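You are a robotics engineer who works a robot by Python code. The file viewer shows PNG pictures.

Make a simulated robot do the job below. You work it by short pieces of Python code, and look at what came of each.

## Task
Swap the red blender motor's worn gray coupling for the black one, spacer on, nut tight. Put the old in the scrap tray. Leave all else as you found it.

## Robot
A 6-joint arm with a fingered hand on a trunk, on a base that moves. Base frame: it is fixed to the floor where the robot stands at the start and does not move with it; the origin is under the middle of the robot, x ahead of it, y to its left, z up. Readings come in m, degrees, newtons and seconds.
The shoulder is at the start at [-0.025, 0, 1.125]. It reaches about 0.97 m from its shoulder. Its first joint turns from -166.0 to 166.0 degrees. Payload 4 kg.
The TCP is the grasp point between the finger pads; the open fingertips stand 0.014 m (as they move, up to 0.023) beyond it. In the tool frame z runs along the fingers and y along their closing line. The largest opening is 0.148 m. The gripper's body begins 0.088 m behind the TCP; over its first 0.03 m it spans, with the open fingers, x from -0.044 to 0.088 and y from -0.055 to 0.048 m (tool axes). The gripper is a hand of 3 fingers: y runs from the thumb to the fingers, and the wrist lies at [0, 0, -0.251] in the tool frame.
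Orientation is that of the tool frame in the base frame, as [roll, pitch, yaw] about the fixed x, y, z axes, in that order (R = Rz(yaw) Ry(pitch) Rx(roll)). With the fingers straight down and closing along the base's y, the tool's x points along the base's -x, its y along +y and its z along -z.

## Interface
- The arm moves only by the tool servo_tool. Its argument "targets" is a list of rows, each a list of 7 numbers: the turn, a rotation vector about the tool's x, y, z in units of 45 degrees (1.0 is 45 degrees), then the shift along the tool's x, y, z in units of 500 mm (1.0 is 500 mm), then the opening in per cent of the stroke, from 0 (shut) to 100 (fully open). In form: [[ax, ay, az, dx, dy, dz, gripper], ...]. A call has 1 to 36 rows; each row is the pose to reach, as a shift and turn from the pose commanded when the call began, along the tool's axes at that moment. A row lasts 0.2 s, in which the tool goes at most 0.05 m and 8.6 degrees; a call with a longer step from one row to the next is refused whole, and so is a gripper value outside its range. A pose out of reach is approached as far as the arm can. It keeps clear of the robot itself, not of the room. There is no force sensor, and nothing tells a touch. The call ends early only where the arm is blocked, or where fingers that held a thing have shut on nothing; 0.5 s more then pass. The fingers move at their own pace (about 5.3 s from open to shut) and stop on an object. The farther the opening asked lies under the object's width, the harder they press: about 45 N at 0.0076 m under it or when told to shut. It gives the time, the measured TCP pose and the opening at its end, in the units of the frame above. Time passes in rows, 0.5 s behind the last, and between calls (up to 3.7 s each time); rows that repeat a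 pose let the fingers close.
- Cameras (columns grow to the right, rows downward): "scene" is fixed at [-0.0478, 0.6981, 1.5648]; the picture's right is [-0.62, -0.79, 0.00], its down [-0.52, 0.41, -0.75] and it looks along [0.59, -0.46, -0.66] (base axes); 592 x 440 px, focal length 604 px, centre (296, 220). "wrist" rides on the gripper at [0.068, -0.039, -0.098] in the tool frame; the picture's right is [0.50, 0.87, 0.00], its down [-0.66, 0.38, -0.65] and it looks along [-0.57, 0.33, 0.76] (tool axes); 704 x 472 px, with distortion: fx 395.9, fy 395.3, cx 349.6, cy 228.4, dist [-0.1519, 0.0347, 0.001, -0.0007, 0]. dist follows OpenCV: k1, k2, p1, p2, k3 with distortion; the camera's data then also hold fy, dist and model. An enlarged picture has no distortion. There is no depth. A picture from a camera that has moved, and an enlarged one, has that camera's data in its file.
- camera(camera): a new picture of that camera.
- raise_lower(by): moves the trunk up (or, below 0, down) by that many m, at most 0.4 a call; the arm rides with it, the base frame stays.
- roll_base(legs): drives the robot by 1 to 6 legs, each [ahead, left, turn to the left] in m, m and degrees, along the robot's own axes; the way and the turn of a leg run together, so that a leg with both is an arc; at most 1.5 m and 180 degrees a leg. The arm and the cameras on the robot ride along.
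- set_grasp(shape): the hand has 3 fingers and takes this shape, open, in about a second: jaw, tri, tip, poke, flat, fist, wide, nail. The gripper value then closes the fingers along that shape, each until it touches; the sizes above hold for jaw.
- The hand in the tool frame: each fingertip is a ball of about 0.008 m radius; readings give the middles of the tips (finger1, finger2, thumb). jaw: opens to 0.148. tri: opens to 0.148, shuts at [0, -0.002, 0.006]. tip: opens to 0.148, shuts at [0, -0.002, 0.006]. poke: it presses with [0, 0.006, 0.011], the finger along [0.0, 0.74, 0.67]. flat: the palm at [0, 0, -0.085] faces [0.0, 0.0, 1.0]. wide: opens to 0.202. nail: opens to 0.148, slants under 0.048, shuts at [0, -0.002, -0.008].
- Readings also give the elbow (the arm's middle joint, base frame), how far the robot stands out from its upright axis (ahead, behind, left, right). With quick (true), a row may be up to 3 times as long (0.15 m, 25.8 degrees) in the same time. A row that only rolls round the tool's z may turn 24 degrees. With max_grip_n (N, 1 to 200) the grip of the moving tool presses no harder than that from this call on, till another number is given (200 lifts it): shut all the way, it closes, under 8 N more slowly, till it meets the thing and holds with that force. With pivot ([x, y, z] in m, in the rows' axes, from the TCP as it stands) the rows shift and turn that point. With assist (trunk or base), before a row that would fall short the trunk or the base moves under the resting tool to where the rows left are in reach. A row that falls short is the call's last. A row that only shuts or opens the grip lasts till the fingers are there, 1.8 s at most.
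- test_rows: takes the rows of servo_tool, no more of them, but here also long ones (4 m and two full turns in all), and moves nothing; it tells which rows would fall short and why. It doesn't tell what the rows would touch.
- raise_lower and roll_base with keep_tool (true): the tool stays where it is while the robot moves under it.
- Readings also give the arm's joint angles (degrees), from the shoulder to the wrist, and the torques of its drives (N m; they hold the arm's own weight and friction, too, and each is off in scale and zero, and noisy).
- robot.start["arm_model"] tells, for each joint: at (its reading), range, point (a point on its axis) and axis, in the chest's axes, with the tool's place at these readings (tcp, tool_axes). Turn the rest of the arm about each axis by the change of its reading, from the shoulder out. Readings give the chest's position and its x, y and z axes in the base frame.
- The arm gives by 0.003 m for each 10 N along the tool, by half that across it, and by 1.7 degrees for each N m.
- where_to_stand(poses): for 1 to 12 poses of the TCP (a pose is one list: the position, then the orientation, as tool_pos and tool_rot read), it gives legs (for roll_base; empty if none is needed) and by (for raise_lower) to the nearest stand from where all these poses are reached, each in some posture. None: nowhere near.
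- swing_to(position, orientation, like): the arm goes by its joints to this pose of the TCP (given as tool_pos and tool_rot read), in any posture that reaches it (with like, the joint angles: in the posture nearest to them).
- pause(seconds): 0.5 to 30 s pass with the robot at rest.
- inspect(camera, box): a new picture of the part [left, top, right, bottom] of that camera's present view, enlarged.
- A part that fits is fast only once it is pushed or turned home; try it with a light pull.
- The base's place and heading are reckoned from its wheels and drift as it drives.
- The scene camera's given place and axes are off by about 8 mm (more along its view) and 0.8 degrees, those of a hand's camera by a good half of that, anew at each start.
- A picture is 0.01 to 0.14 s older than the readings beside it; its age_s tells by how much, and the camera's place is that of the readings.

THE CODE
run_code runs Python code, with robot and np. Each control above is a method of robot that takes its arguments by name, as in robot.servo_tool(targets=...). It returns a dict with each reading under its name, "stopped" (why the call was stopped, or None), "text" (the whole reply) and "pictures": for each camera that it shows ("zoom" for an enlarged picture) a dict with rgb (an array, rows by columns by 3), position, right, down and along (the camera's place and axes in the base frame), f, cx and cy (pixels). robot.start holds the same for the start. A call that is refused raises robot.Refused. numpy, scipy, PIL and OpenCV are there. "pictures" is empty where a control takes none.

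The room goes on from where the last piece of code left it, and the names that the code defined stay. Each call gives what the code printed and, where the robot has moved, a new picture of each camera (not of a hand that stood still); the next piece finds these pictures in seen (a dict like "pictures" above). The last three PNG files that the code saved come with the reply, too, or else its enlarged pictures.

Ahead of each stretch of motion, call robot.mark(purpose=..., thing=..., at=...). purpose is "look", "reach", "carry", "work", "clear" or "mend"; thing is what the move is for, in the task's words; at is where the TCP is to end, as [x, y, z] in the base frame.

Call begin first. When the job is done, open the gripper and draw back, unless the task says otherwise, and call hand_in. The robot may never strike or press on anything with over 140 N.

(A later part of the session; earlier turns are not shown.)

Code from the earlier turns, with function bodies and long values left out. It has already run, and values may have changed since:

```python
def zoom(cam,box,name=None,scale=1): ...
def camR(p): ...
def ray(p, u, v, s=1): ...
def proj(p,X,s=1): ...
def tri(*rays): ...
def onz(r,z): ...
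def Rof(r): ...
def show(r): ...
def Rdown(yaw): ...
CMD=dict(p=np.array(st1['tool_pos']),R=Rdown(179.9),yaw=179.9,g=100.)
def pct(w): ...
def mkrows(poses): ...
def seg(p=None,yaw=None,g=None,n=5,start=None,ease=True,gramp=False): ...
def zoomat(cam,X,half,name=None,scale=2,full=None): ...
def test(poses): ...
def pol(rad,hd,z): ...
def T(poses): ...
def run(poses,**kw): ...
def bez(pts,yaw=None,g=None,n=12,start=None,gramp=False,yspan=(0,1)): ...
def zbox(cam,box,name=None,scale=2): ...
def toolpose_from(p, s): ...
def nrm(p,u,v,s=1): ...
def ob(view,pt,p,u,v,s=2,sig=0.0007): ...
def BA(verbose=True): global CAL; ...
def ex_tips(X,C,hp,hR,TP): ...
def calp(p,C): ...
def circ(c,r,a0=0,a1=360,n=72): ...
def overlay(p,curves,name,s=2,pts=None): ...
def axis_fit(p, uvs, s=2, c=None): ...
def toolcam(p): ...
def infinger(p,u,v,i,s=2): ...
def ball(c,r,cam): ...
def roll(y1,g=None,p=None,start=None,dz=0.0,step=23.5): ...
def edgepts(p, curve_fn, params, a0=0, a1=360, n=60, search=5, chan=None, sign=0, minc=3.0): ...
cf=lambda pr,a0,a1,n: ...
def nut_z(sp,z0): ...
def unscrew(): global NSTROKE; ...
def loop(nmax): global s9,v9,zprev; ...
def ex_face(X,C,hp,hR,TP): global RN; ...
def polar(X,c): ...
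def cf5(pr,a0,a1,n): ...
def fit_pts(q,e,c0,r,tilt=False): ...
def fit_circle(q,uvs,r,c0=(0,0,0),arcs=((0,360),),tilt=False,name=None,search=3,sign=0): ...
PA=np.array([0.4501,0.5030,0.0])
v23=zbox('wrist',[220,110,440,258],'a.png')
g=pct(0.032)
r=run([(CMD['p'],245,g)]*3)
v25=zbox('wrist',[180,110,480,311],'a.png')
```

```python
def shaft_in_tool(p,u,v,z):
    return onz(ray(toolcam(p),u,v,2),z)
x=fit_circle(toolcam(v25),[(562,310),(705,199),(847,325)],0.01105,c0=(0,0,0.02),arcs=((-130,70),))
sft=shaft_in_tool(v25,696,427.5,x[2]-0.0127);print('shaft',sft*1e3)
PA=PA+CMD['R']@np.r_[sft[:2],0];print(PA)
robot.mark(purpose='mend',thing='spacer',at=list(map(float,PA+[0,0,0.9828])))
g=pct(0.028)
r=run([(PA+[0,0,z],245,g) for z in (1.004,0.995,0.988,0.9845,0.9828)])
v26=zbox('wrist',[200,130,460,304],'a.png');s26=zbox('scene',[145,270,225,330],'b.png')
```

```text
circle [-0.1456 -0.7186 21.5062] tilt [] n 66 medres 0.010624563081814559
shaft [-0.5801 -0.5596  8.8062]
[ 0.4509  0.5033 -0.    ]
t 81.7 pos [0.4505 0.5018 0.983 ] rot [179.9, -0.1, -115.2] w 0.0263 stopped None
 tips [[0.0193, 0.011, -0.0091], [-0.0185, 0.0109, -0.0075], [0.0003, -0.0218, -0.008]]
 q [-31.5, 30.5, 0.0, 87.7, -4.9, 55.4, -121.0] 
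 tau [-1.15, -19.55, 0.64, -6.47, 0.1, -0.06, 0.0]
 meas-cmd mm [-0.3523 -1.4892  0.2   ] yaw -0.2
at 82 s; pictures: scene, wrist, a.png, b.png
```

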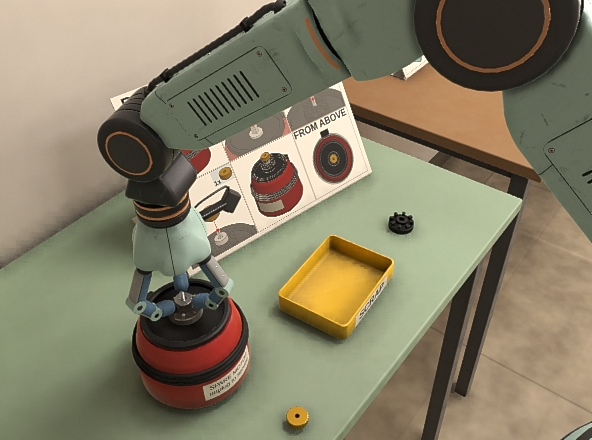

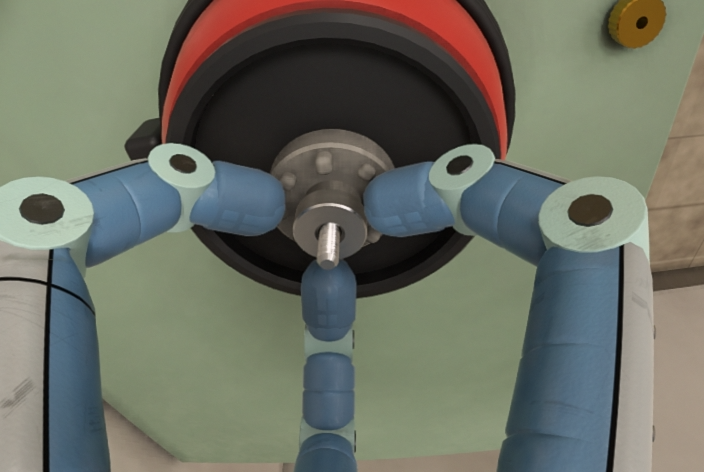

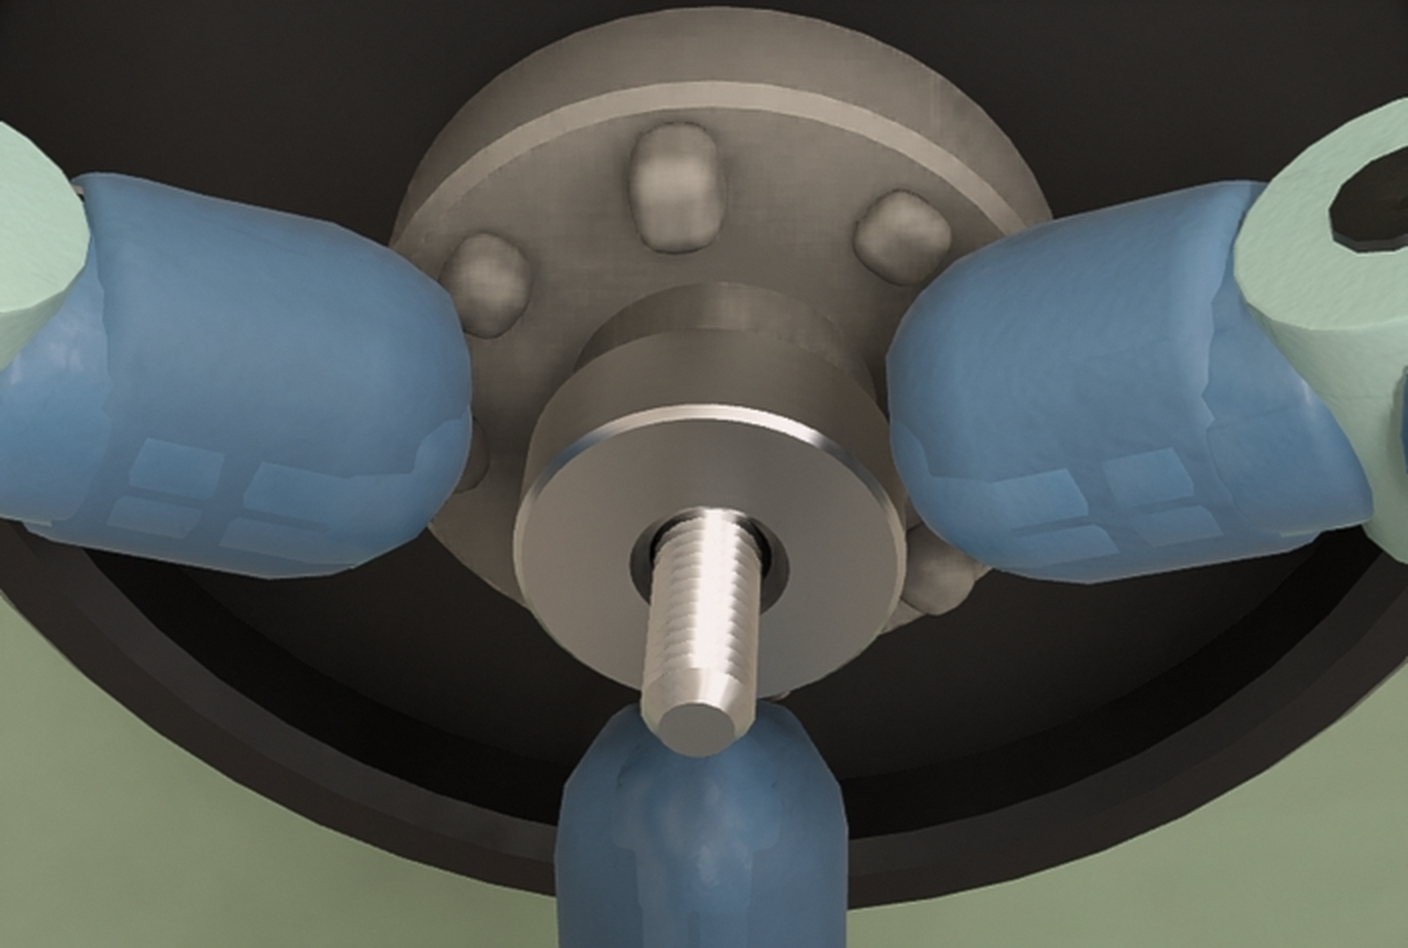

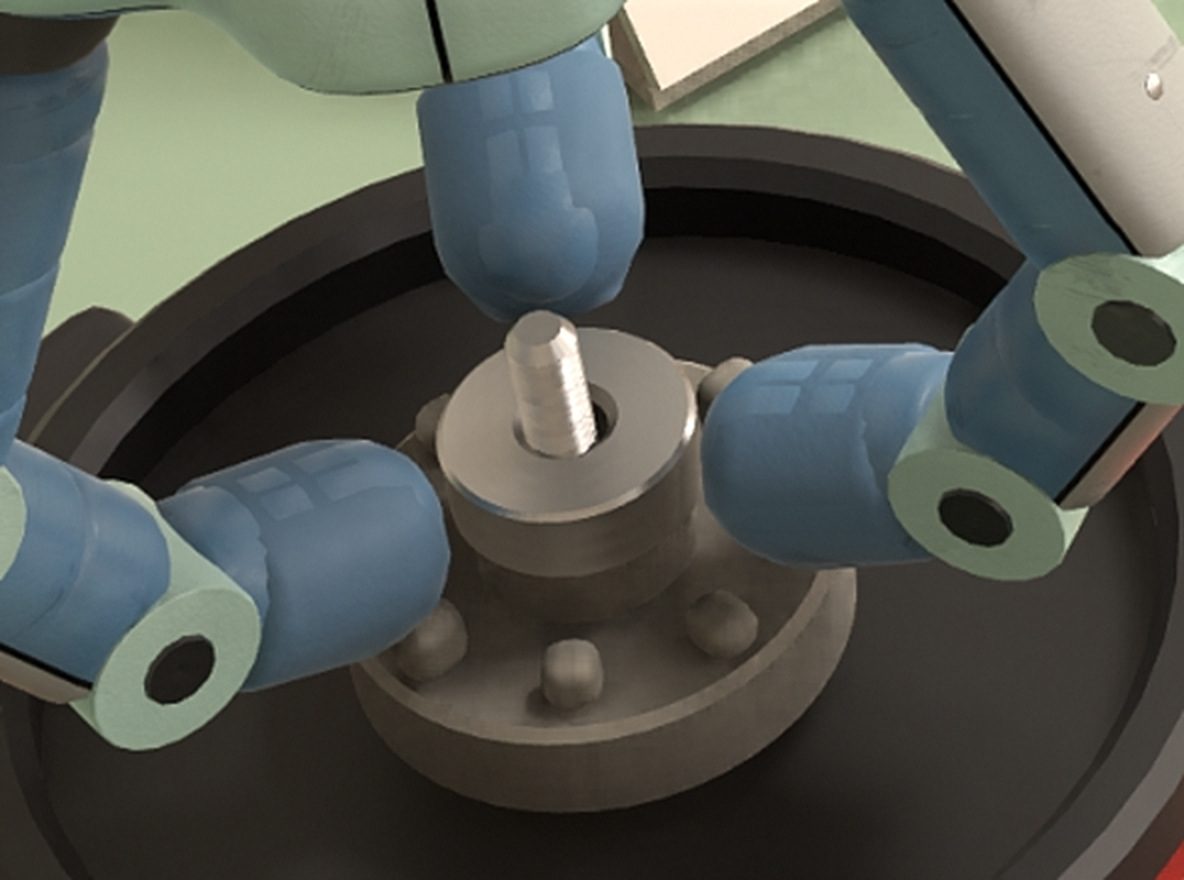

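```python
x=fit_circle(toolcam(v26),[(513,540),(712,404),(907,555)],0.01105,arcs=((-130,70),))
PS=PA+[0,0,0.9811]
r=run([(PS,245,g)])
v27a=zbox('wrist',[200,130,460,304]);x=fit_circle(toolcam(v27a),None,0.01105,c0=x-[0,0,0.0008],arcs=((-130,70),),search=4,sign=-1,name='c.png')
r=run([(PS,245,0)],max_grip_n=5)
v27=zbox('wrist',[200,130,460,304],'a.png');s27=zbox('scene',[145,270,225,330],'b.png')
```

```text
circle [ 0.1392  1.0858 -7.9758] tilt [] n 66 medres 0.01091794218398539
t 82.2 pos [0.4507 0.5018 0.9816] rot [179.9, 0.0, -115.2] w 0.027 stopped None
 tips [[0.0193, 0.011, -0.0091], [-0.0185, 0.0109, -0.0075], [0.0003, -0.0218, -0.008]]
 q [-31.5, 30.6, 0.0, 87.9, -4.9, 55.1, -120.9] 
 tau [-0.49, -17.8, 0.66, -6.07, 0.06, -0.11, -0.02]
 meas-cmd mm [-0.1523 -1.4892  0.5   ] yaw -0.2
circle [ 0.3717  0.6278 -9.6406] tilt [] n 66 medres 0.0073949417895916025
t 83.3 pos [0.4506 0.5019 0.9811] rot [179.9, 0.0, -115.2] w 0.0189 stopped None
 tips [[0.0144, 0.0081, -0.0082], [-0.0152, 0.008, -0.0085], [-0.0001, -0.0168, -0.0086]]
 q [-31.5, 30.7, 0.0, 87.9, -4.9, 55.0, -120.9] 
 tau [-0.29, -18.91, 0.49, -6.59, 0.05, 0.01, -0.02]
 meas-cmd mm [-0.2523 -1.3892  0.    ] yaw -0.2
at 83 s; pictures: scene, wrist, c.png, a.png, b.png
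```

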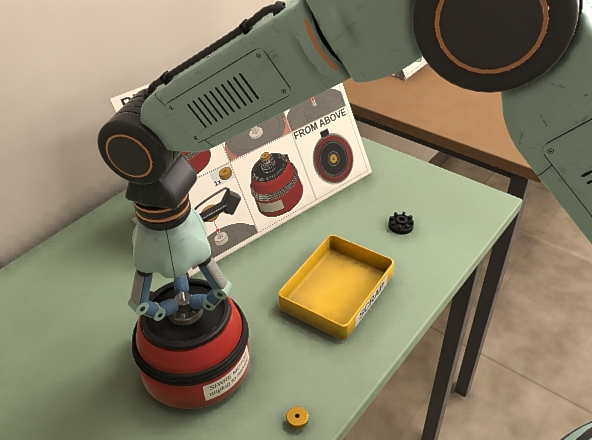

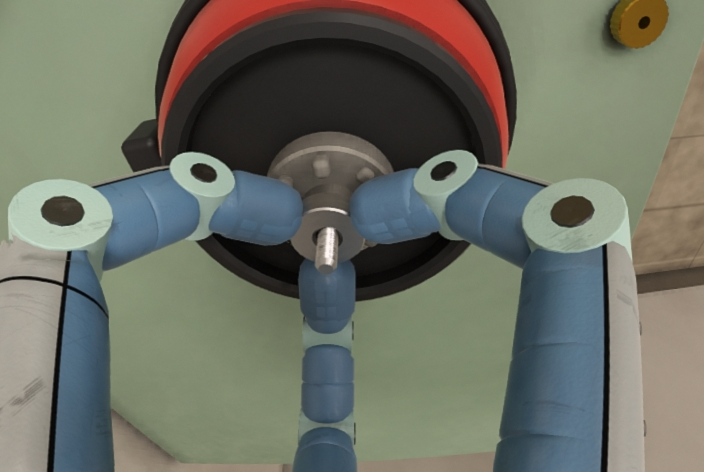

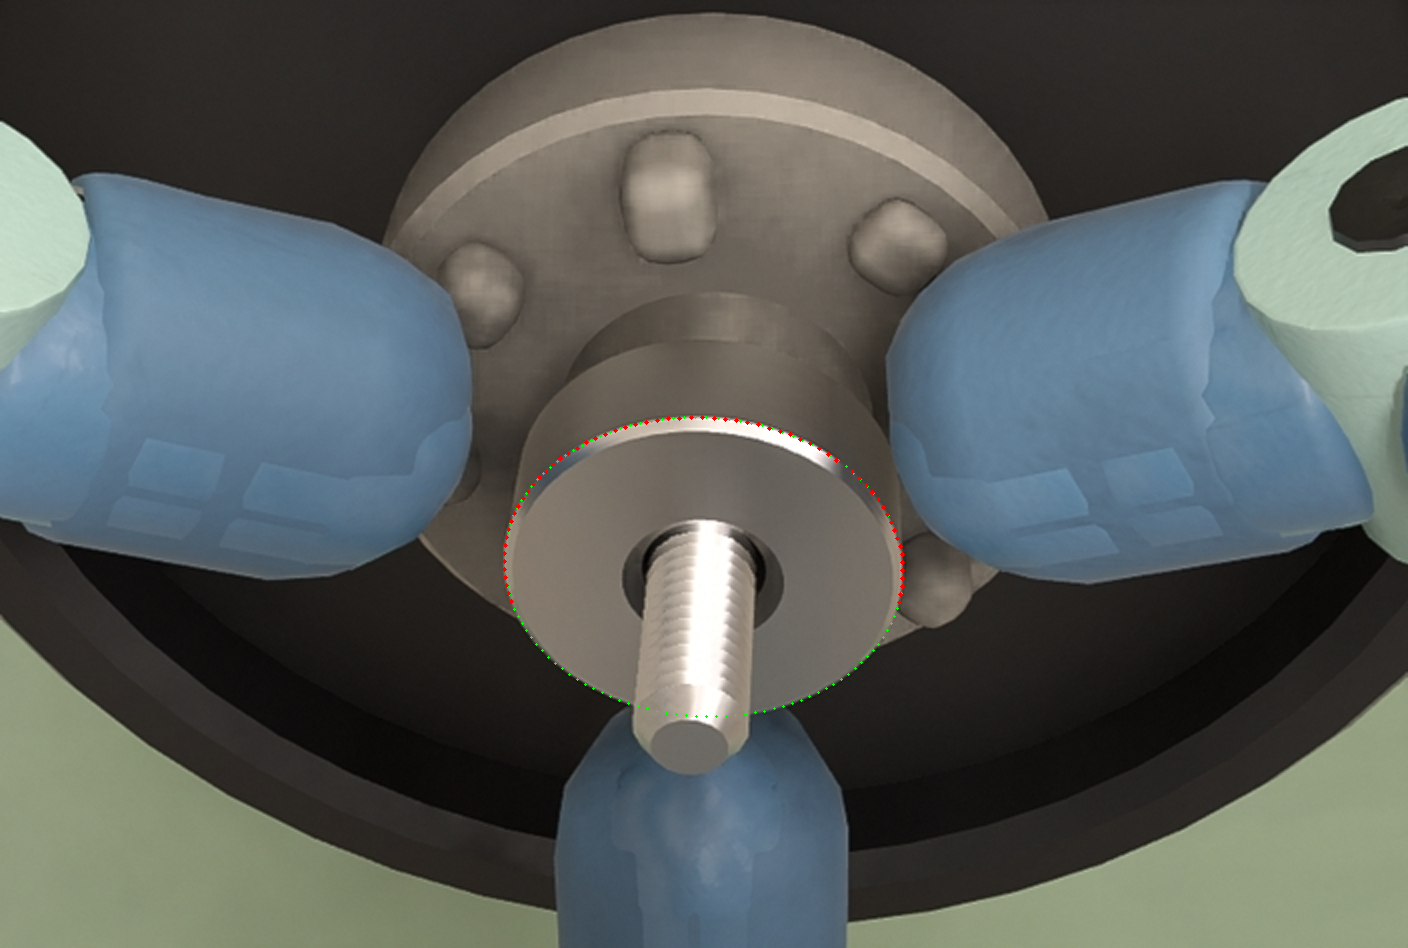

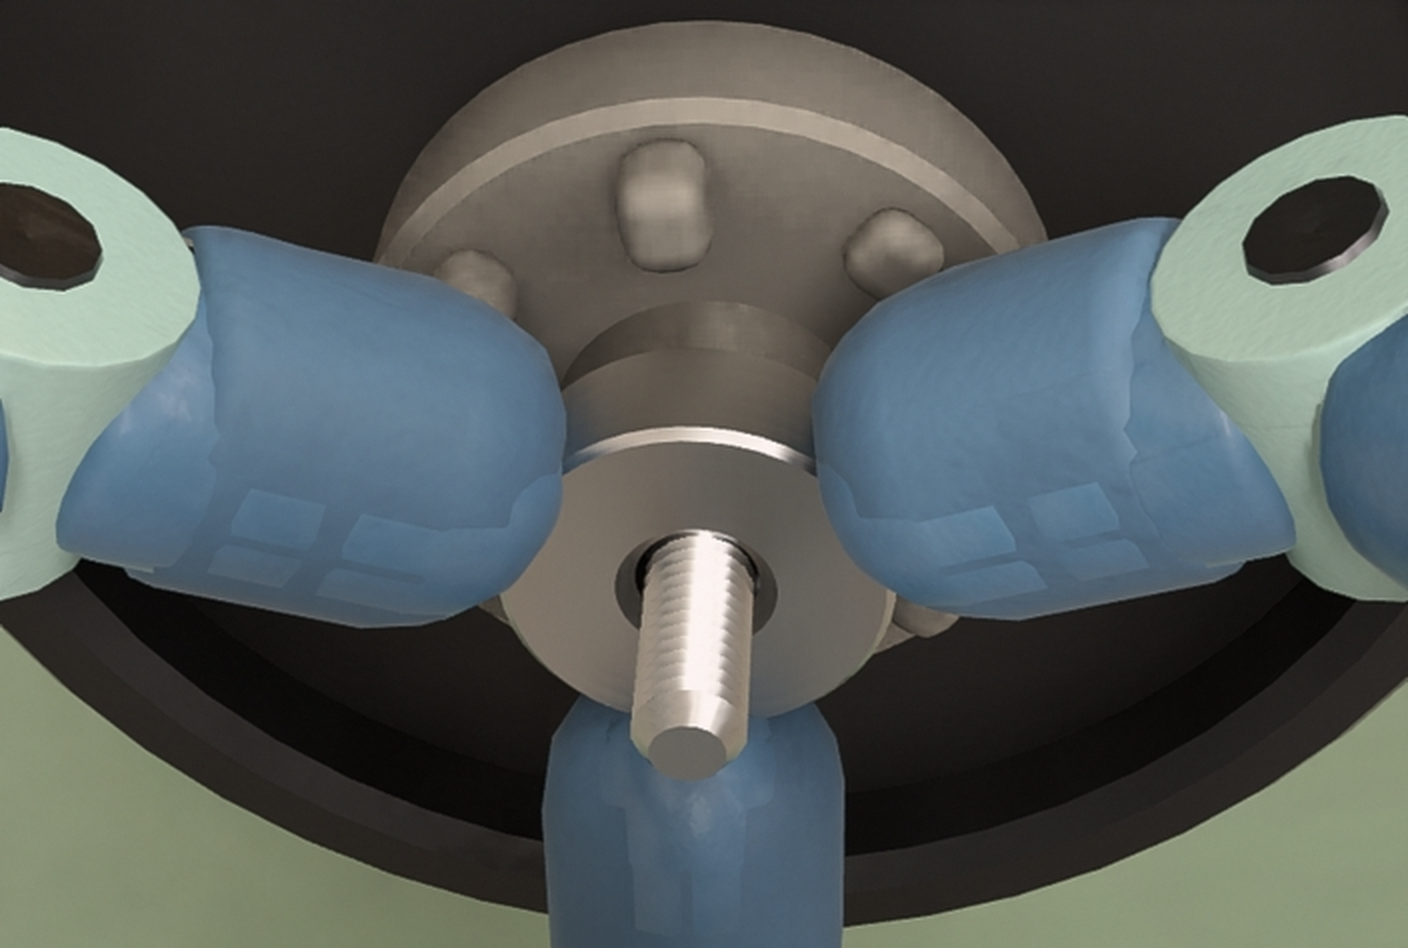

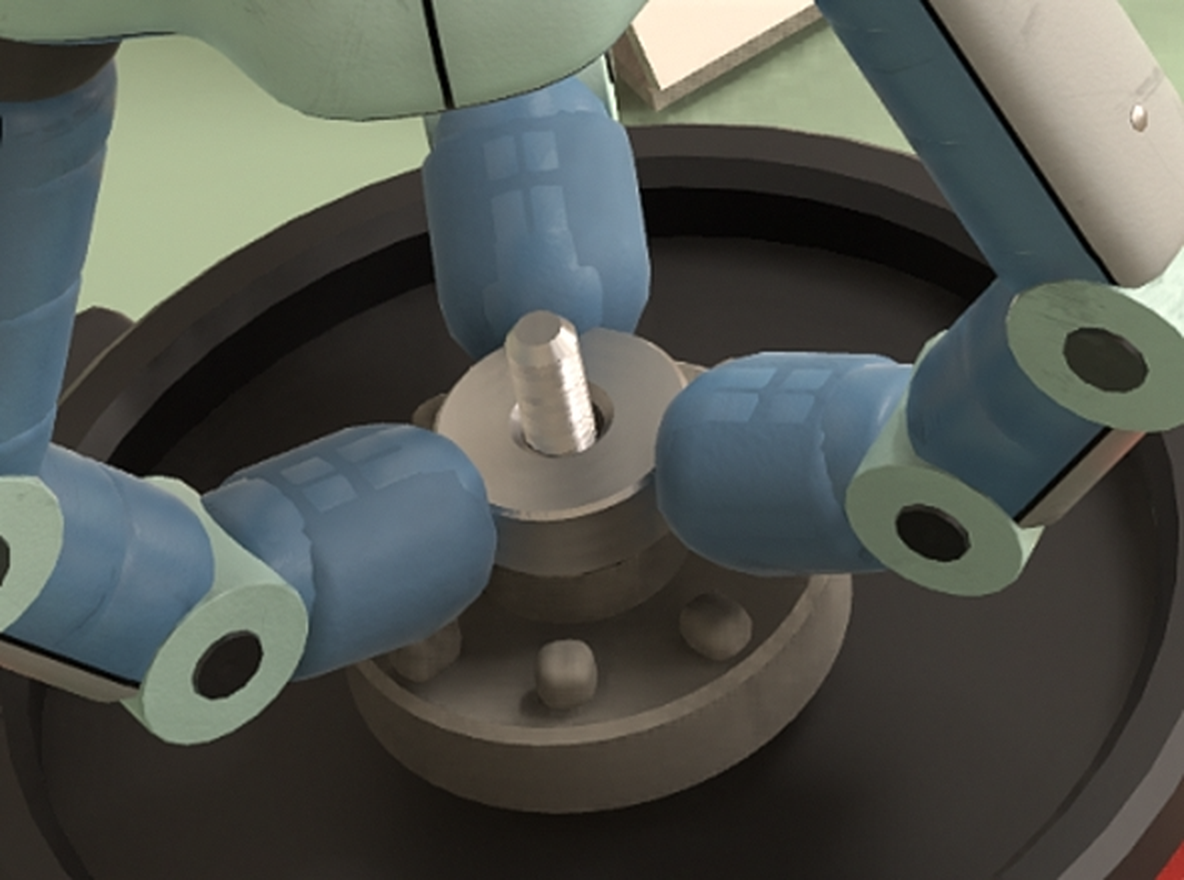

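```python
robot.mark(purpose='carry',thing='spacer',at=list(map(float,PS+[0,0,0.008])))
r=run([(PS+[0,0,d],245,0) for d in (0.003,0.008)],max_grip_n=5)
v28=zbox('wrist',[200,130,460,304],'a.png');s28=zbox('scene',[145,270,225,330],'b.png')
```

```text
t 84.1 pos [0.4512 0.5001 0.9894] rot [179.9, -0.1, -115.2] w 0.019 stopped None
 tips [[0.0144, 0.0081, -0.0082], [-0.0152, 0.008, -0.0085], [-0.0001, -0.0168, -0.0086]]
 q [-31.5, 30.1, 0.0, 87.4, -4.8, 56.1, -121.0] 
 tau [-0.11, -19.16, 0.55, -7.27, -0.18, 0.03, -0.01]
 meas-cmd mm [ 0.3477 -3.1892  0.3   ] yaw -0.2
at 84 s; pictures: scene, wrist, a.png, b.png
```

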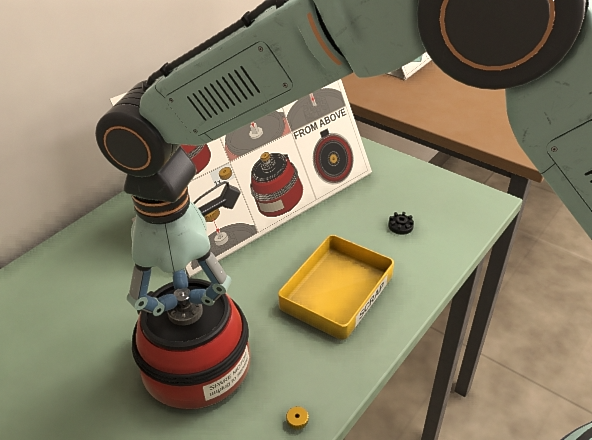

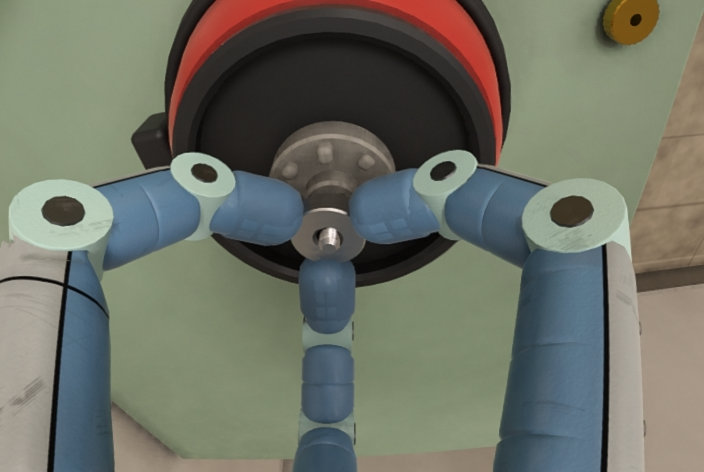

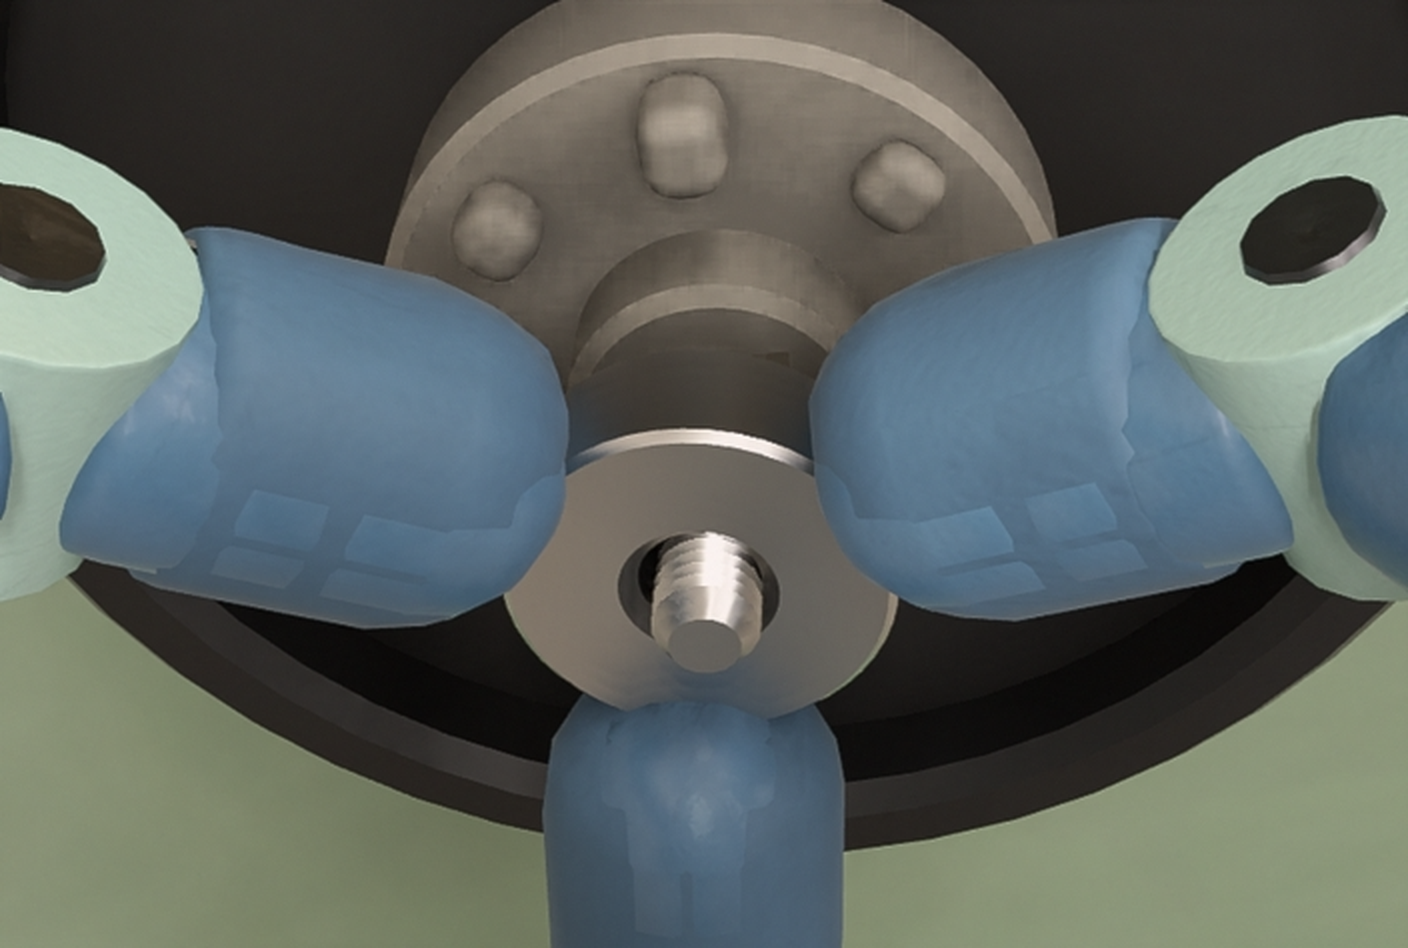

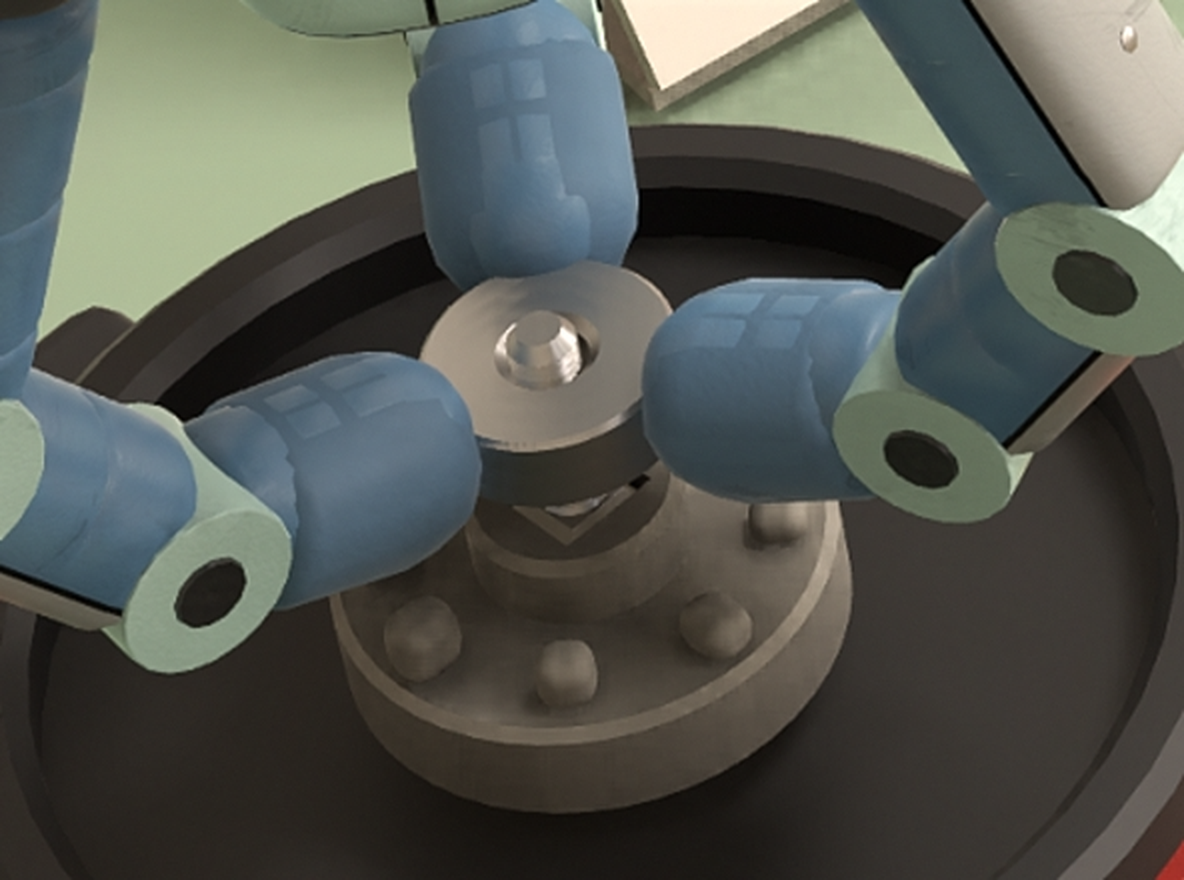

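```python
PSP=np.array([0.340,0.393,0.8497])
robot.mark(purpose='carry',thing='spacer',at=list(map(float,PSP)))
a=[(PA+[0,0,z],245,0) for z in (0.996,1.003,1.011)]
a+=bez([PA+[0,0,1.04],[0.335,0.39,1.07],[0.338,0.392,0.97],PSP+[0,0,0.018]],None,None,n=14,start=a[-1])
a+=[(PSP+[0,0,d],245,0) for d in (0.009,0.003,0)]
print(np.array([p for p,_,_ in a]))
r=run(a,max_grip_n=5)
v29=zbox('wrist',[200,130,460,304],'a.png');s29=zbox('scene',[255,335,365,417],'b.png');s29m=zbox('scene',[145,270,225,330],'c.png')
```

```text
[[0.4509 0.5033 0.996 ]
 [0.4509 0.5033 1.003 ]
 [0.4509 0.5033 1.011 ]
 [0.4474 0.4999 1.0194]
 [0.4383 0.491  1.0269]
 [0.4253 0.4782 1.0322]
 [0.4094 0.4627 1.0343]
 [0.3919 0.4455 1.0318]
 [0.3743 0.4281 1.0228]
 [0.3592 0.4132 1.006 ]
 [0.3488 0.4028 0.9833]
 [0.3431 0.3969 0.9582]
 [0.3405 0.3941 0.9338]
 [0.3396 0.393  0.9116]
 [0.3396 0.3928 0.8926]
 [0.3398 0.3929 0.8777]
 [0.34   0.393  0.8677]
 [0.34   0.393  0.8587]
 [0.34   0.393  0.8527]
 [0.34   0.393  0.8497]]
t 88.6 pos [0.3406 0.3924 0.8494] rot [179.9, -0.1, -115.2] w 0.0188 stopped None
 tips [[0.0147, 0.0068, -0.0091], [-0.0152, 0.008, -0.0085], [-0.0001, -0.0168, -0.0086]]
 q [-25.2, 28.7, 0.0, 122.6, -8.8, 22.1, -121.9] 
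 tau [0.05, -16.34, 0.56, -3.69, 0.07, -0.1, -0.09]
 meas-cmd mm [ 0.6 -0.6 -0.3] yaw -0.2
at 89 s; pictures: scene, wrist, a.png, b.png, c.png
```

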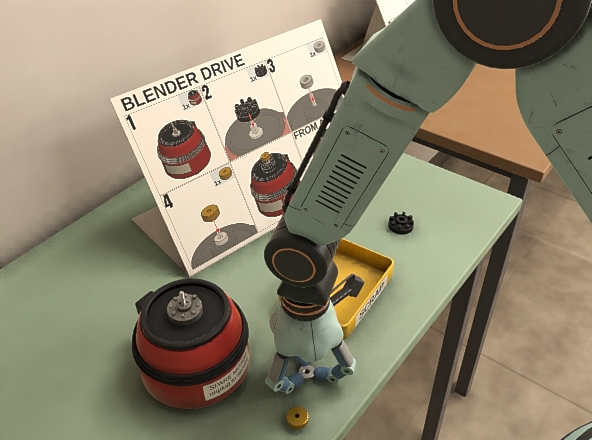

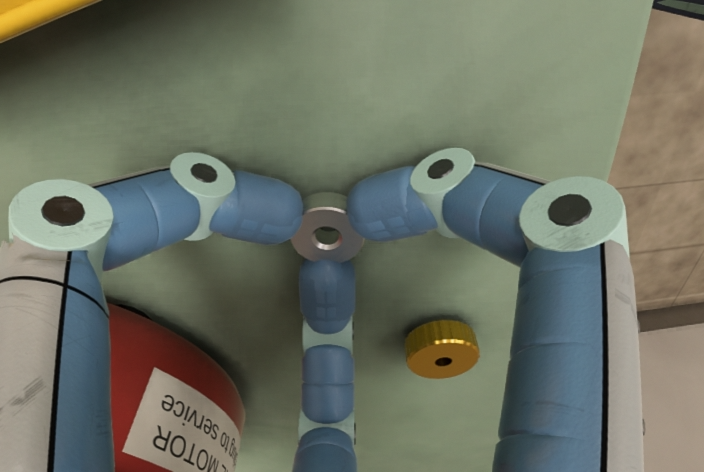

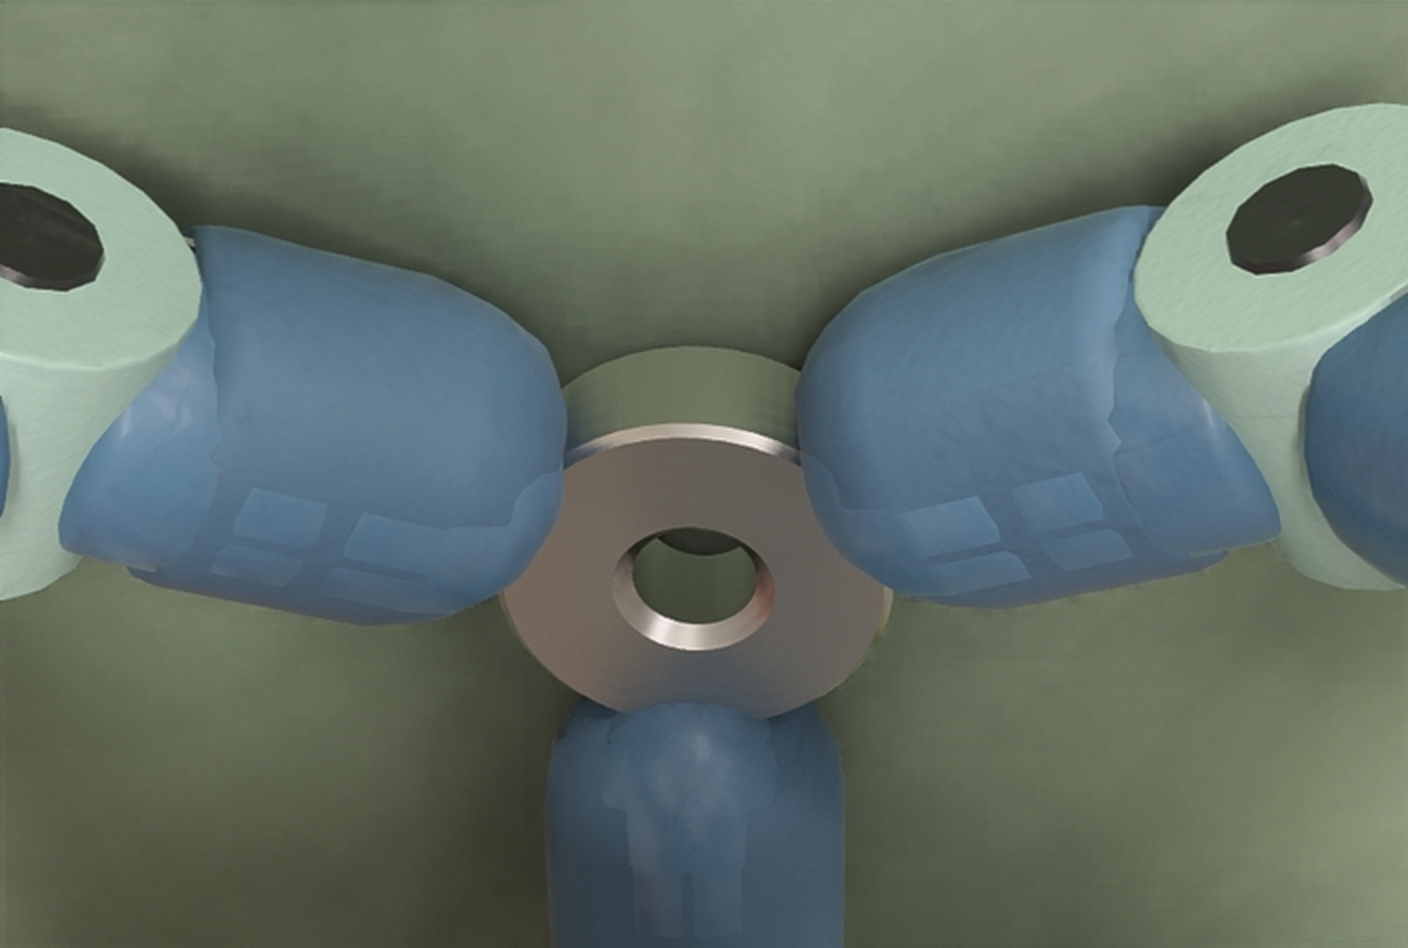

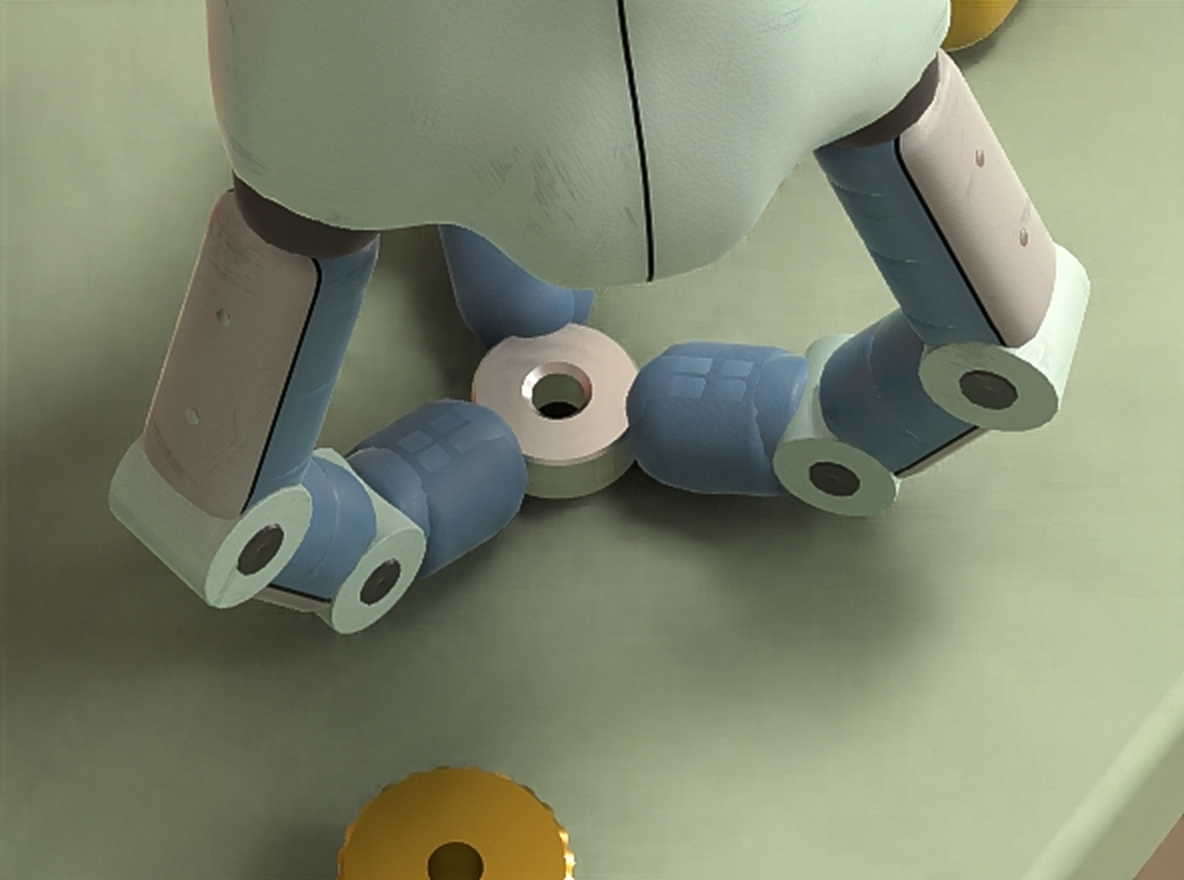

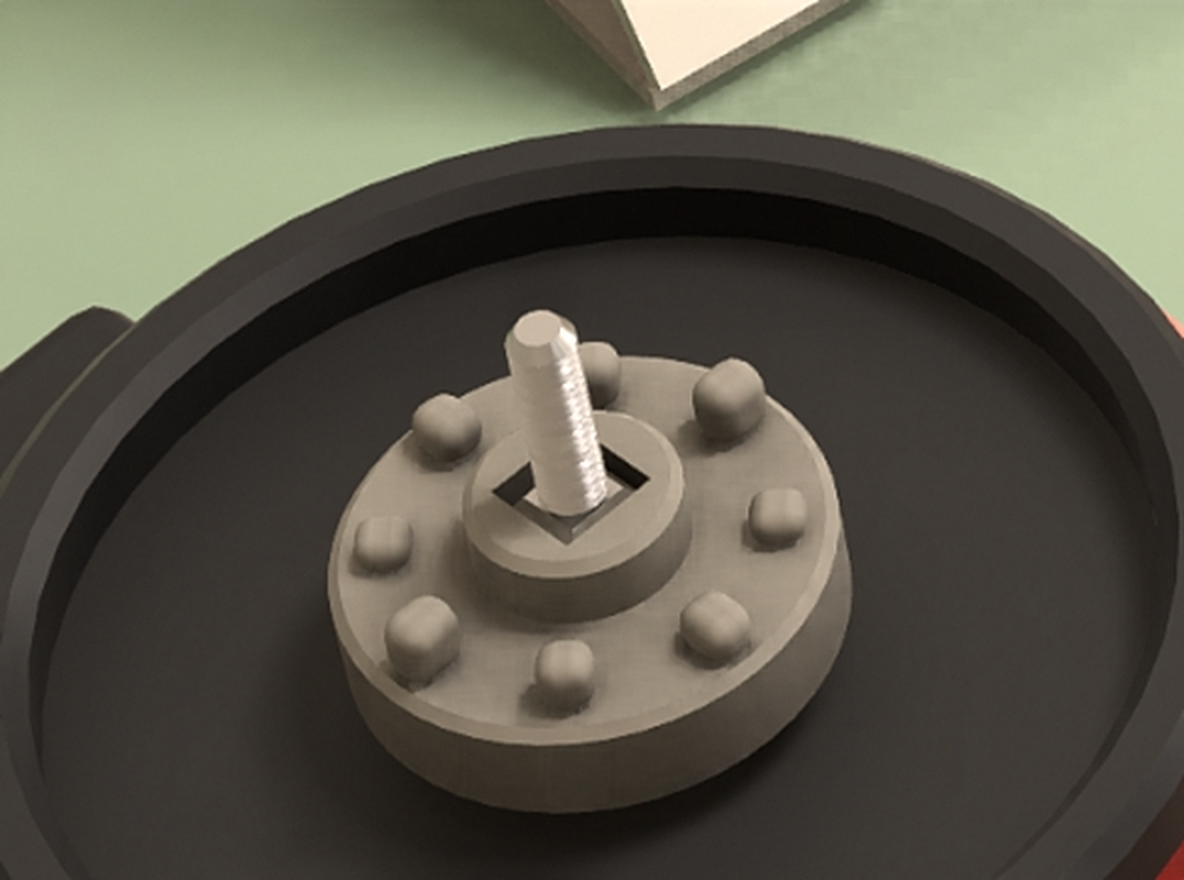

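```python
robot.mark(purpose='clear',thing='spacer',at=list(map(float,PSP+[0,0,0.066])))
g=pct(0.030)
r=run([(PSP,245,g)]+[(PSP+[0,0,d],245,g) for d in (0.004,0.014,0.032,0.052,0.066)],max_grip_n=20)
st30=r;W30=robot.camera(camera='wrist')['pictures']['wrist'];v30=zbox('wrist',[230,50,430,184],'c.png')
PG=PA+[0,0,0.9785]
robot.mark(purpose='reach',thing='worn gray coupling',at=list(map(float,PG)))
r=robot.set_grasp(shape='jaw');CMD['g']=100.
g=pct(0.055)
a=bez([[0.34,0.393,1.04],[0.39,0.445,1.08],PA+[0,0,1.07],PA+[0,0,1.022]],245,g,n=15)
a+=[(PA+[0,0,z],245,g) for z in (1.008,0.995,0.985,0.9785)]
r=run(a)
v31=zbox('wrist',[190,100,470,288],'a.png');s31=zbox('scene',[135,265,235,339],'b.png');s31s=zbox('scene',[266,342,346,402])
```

```text
t 90.8 pos [0.3399 0.3936 0.9139] rot [179.9, 0.0, -115.2] w 0.0296 stopped None
 tips [[0.0204, 0.0113, -0.008], [-0.0201, 0.0109, -0.0084], [-0.0004, -0.0228, -0.0092]]
 q [-25.9, 19.6, 0.0, 122.4, -6.5, 31.3, -123.6] 
 tau [0.4, -13.68, 0.53, -4.68, 0.15, -0.08, -0.08]
 meas-cmd mm [-0.1  0.6 -1.8] yaw -0.2
t 95.9 pos [0.4494 0.5024 0.9804] rot [179.9, -0.1, -115.2] w 0.0548 stopped None
 tips [[0.0302, 0.0164, 0.0061], [-0.03, 0.018, 0.0058], [0.0, -0.0361, 0.0063]]
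 q [-31.6, 30.8, 0.0, 87.9, -4.9, 54.9, -120.8] 
 tau [-0.08, -18.66, 0.42, -7.14, 0.06, -0.05, -0.08]
 meas-cmd mm [-1.4523 -0.8892  1.9   ] yaw -0.2
at 96 s; pictures: scene, wrist, c.png, a.png, b.png
```

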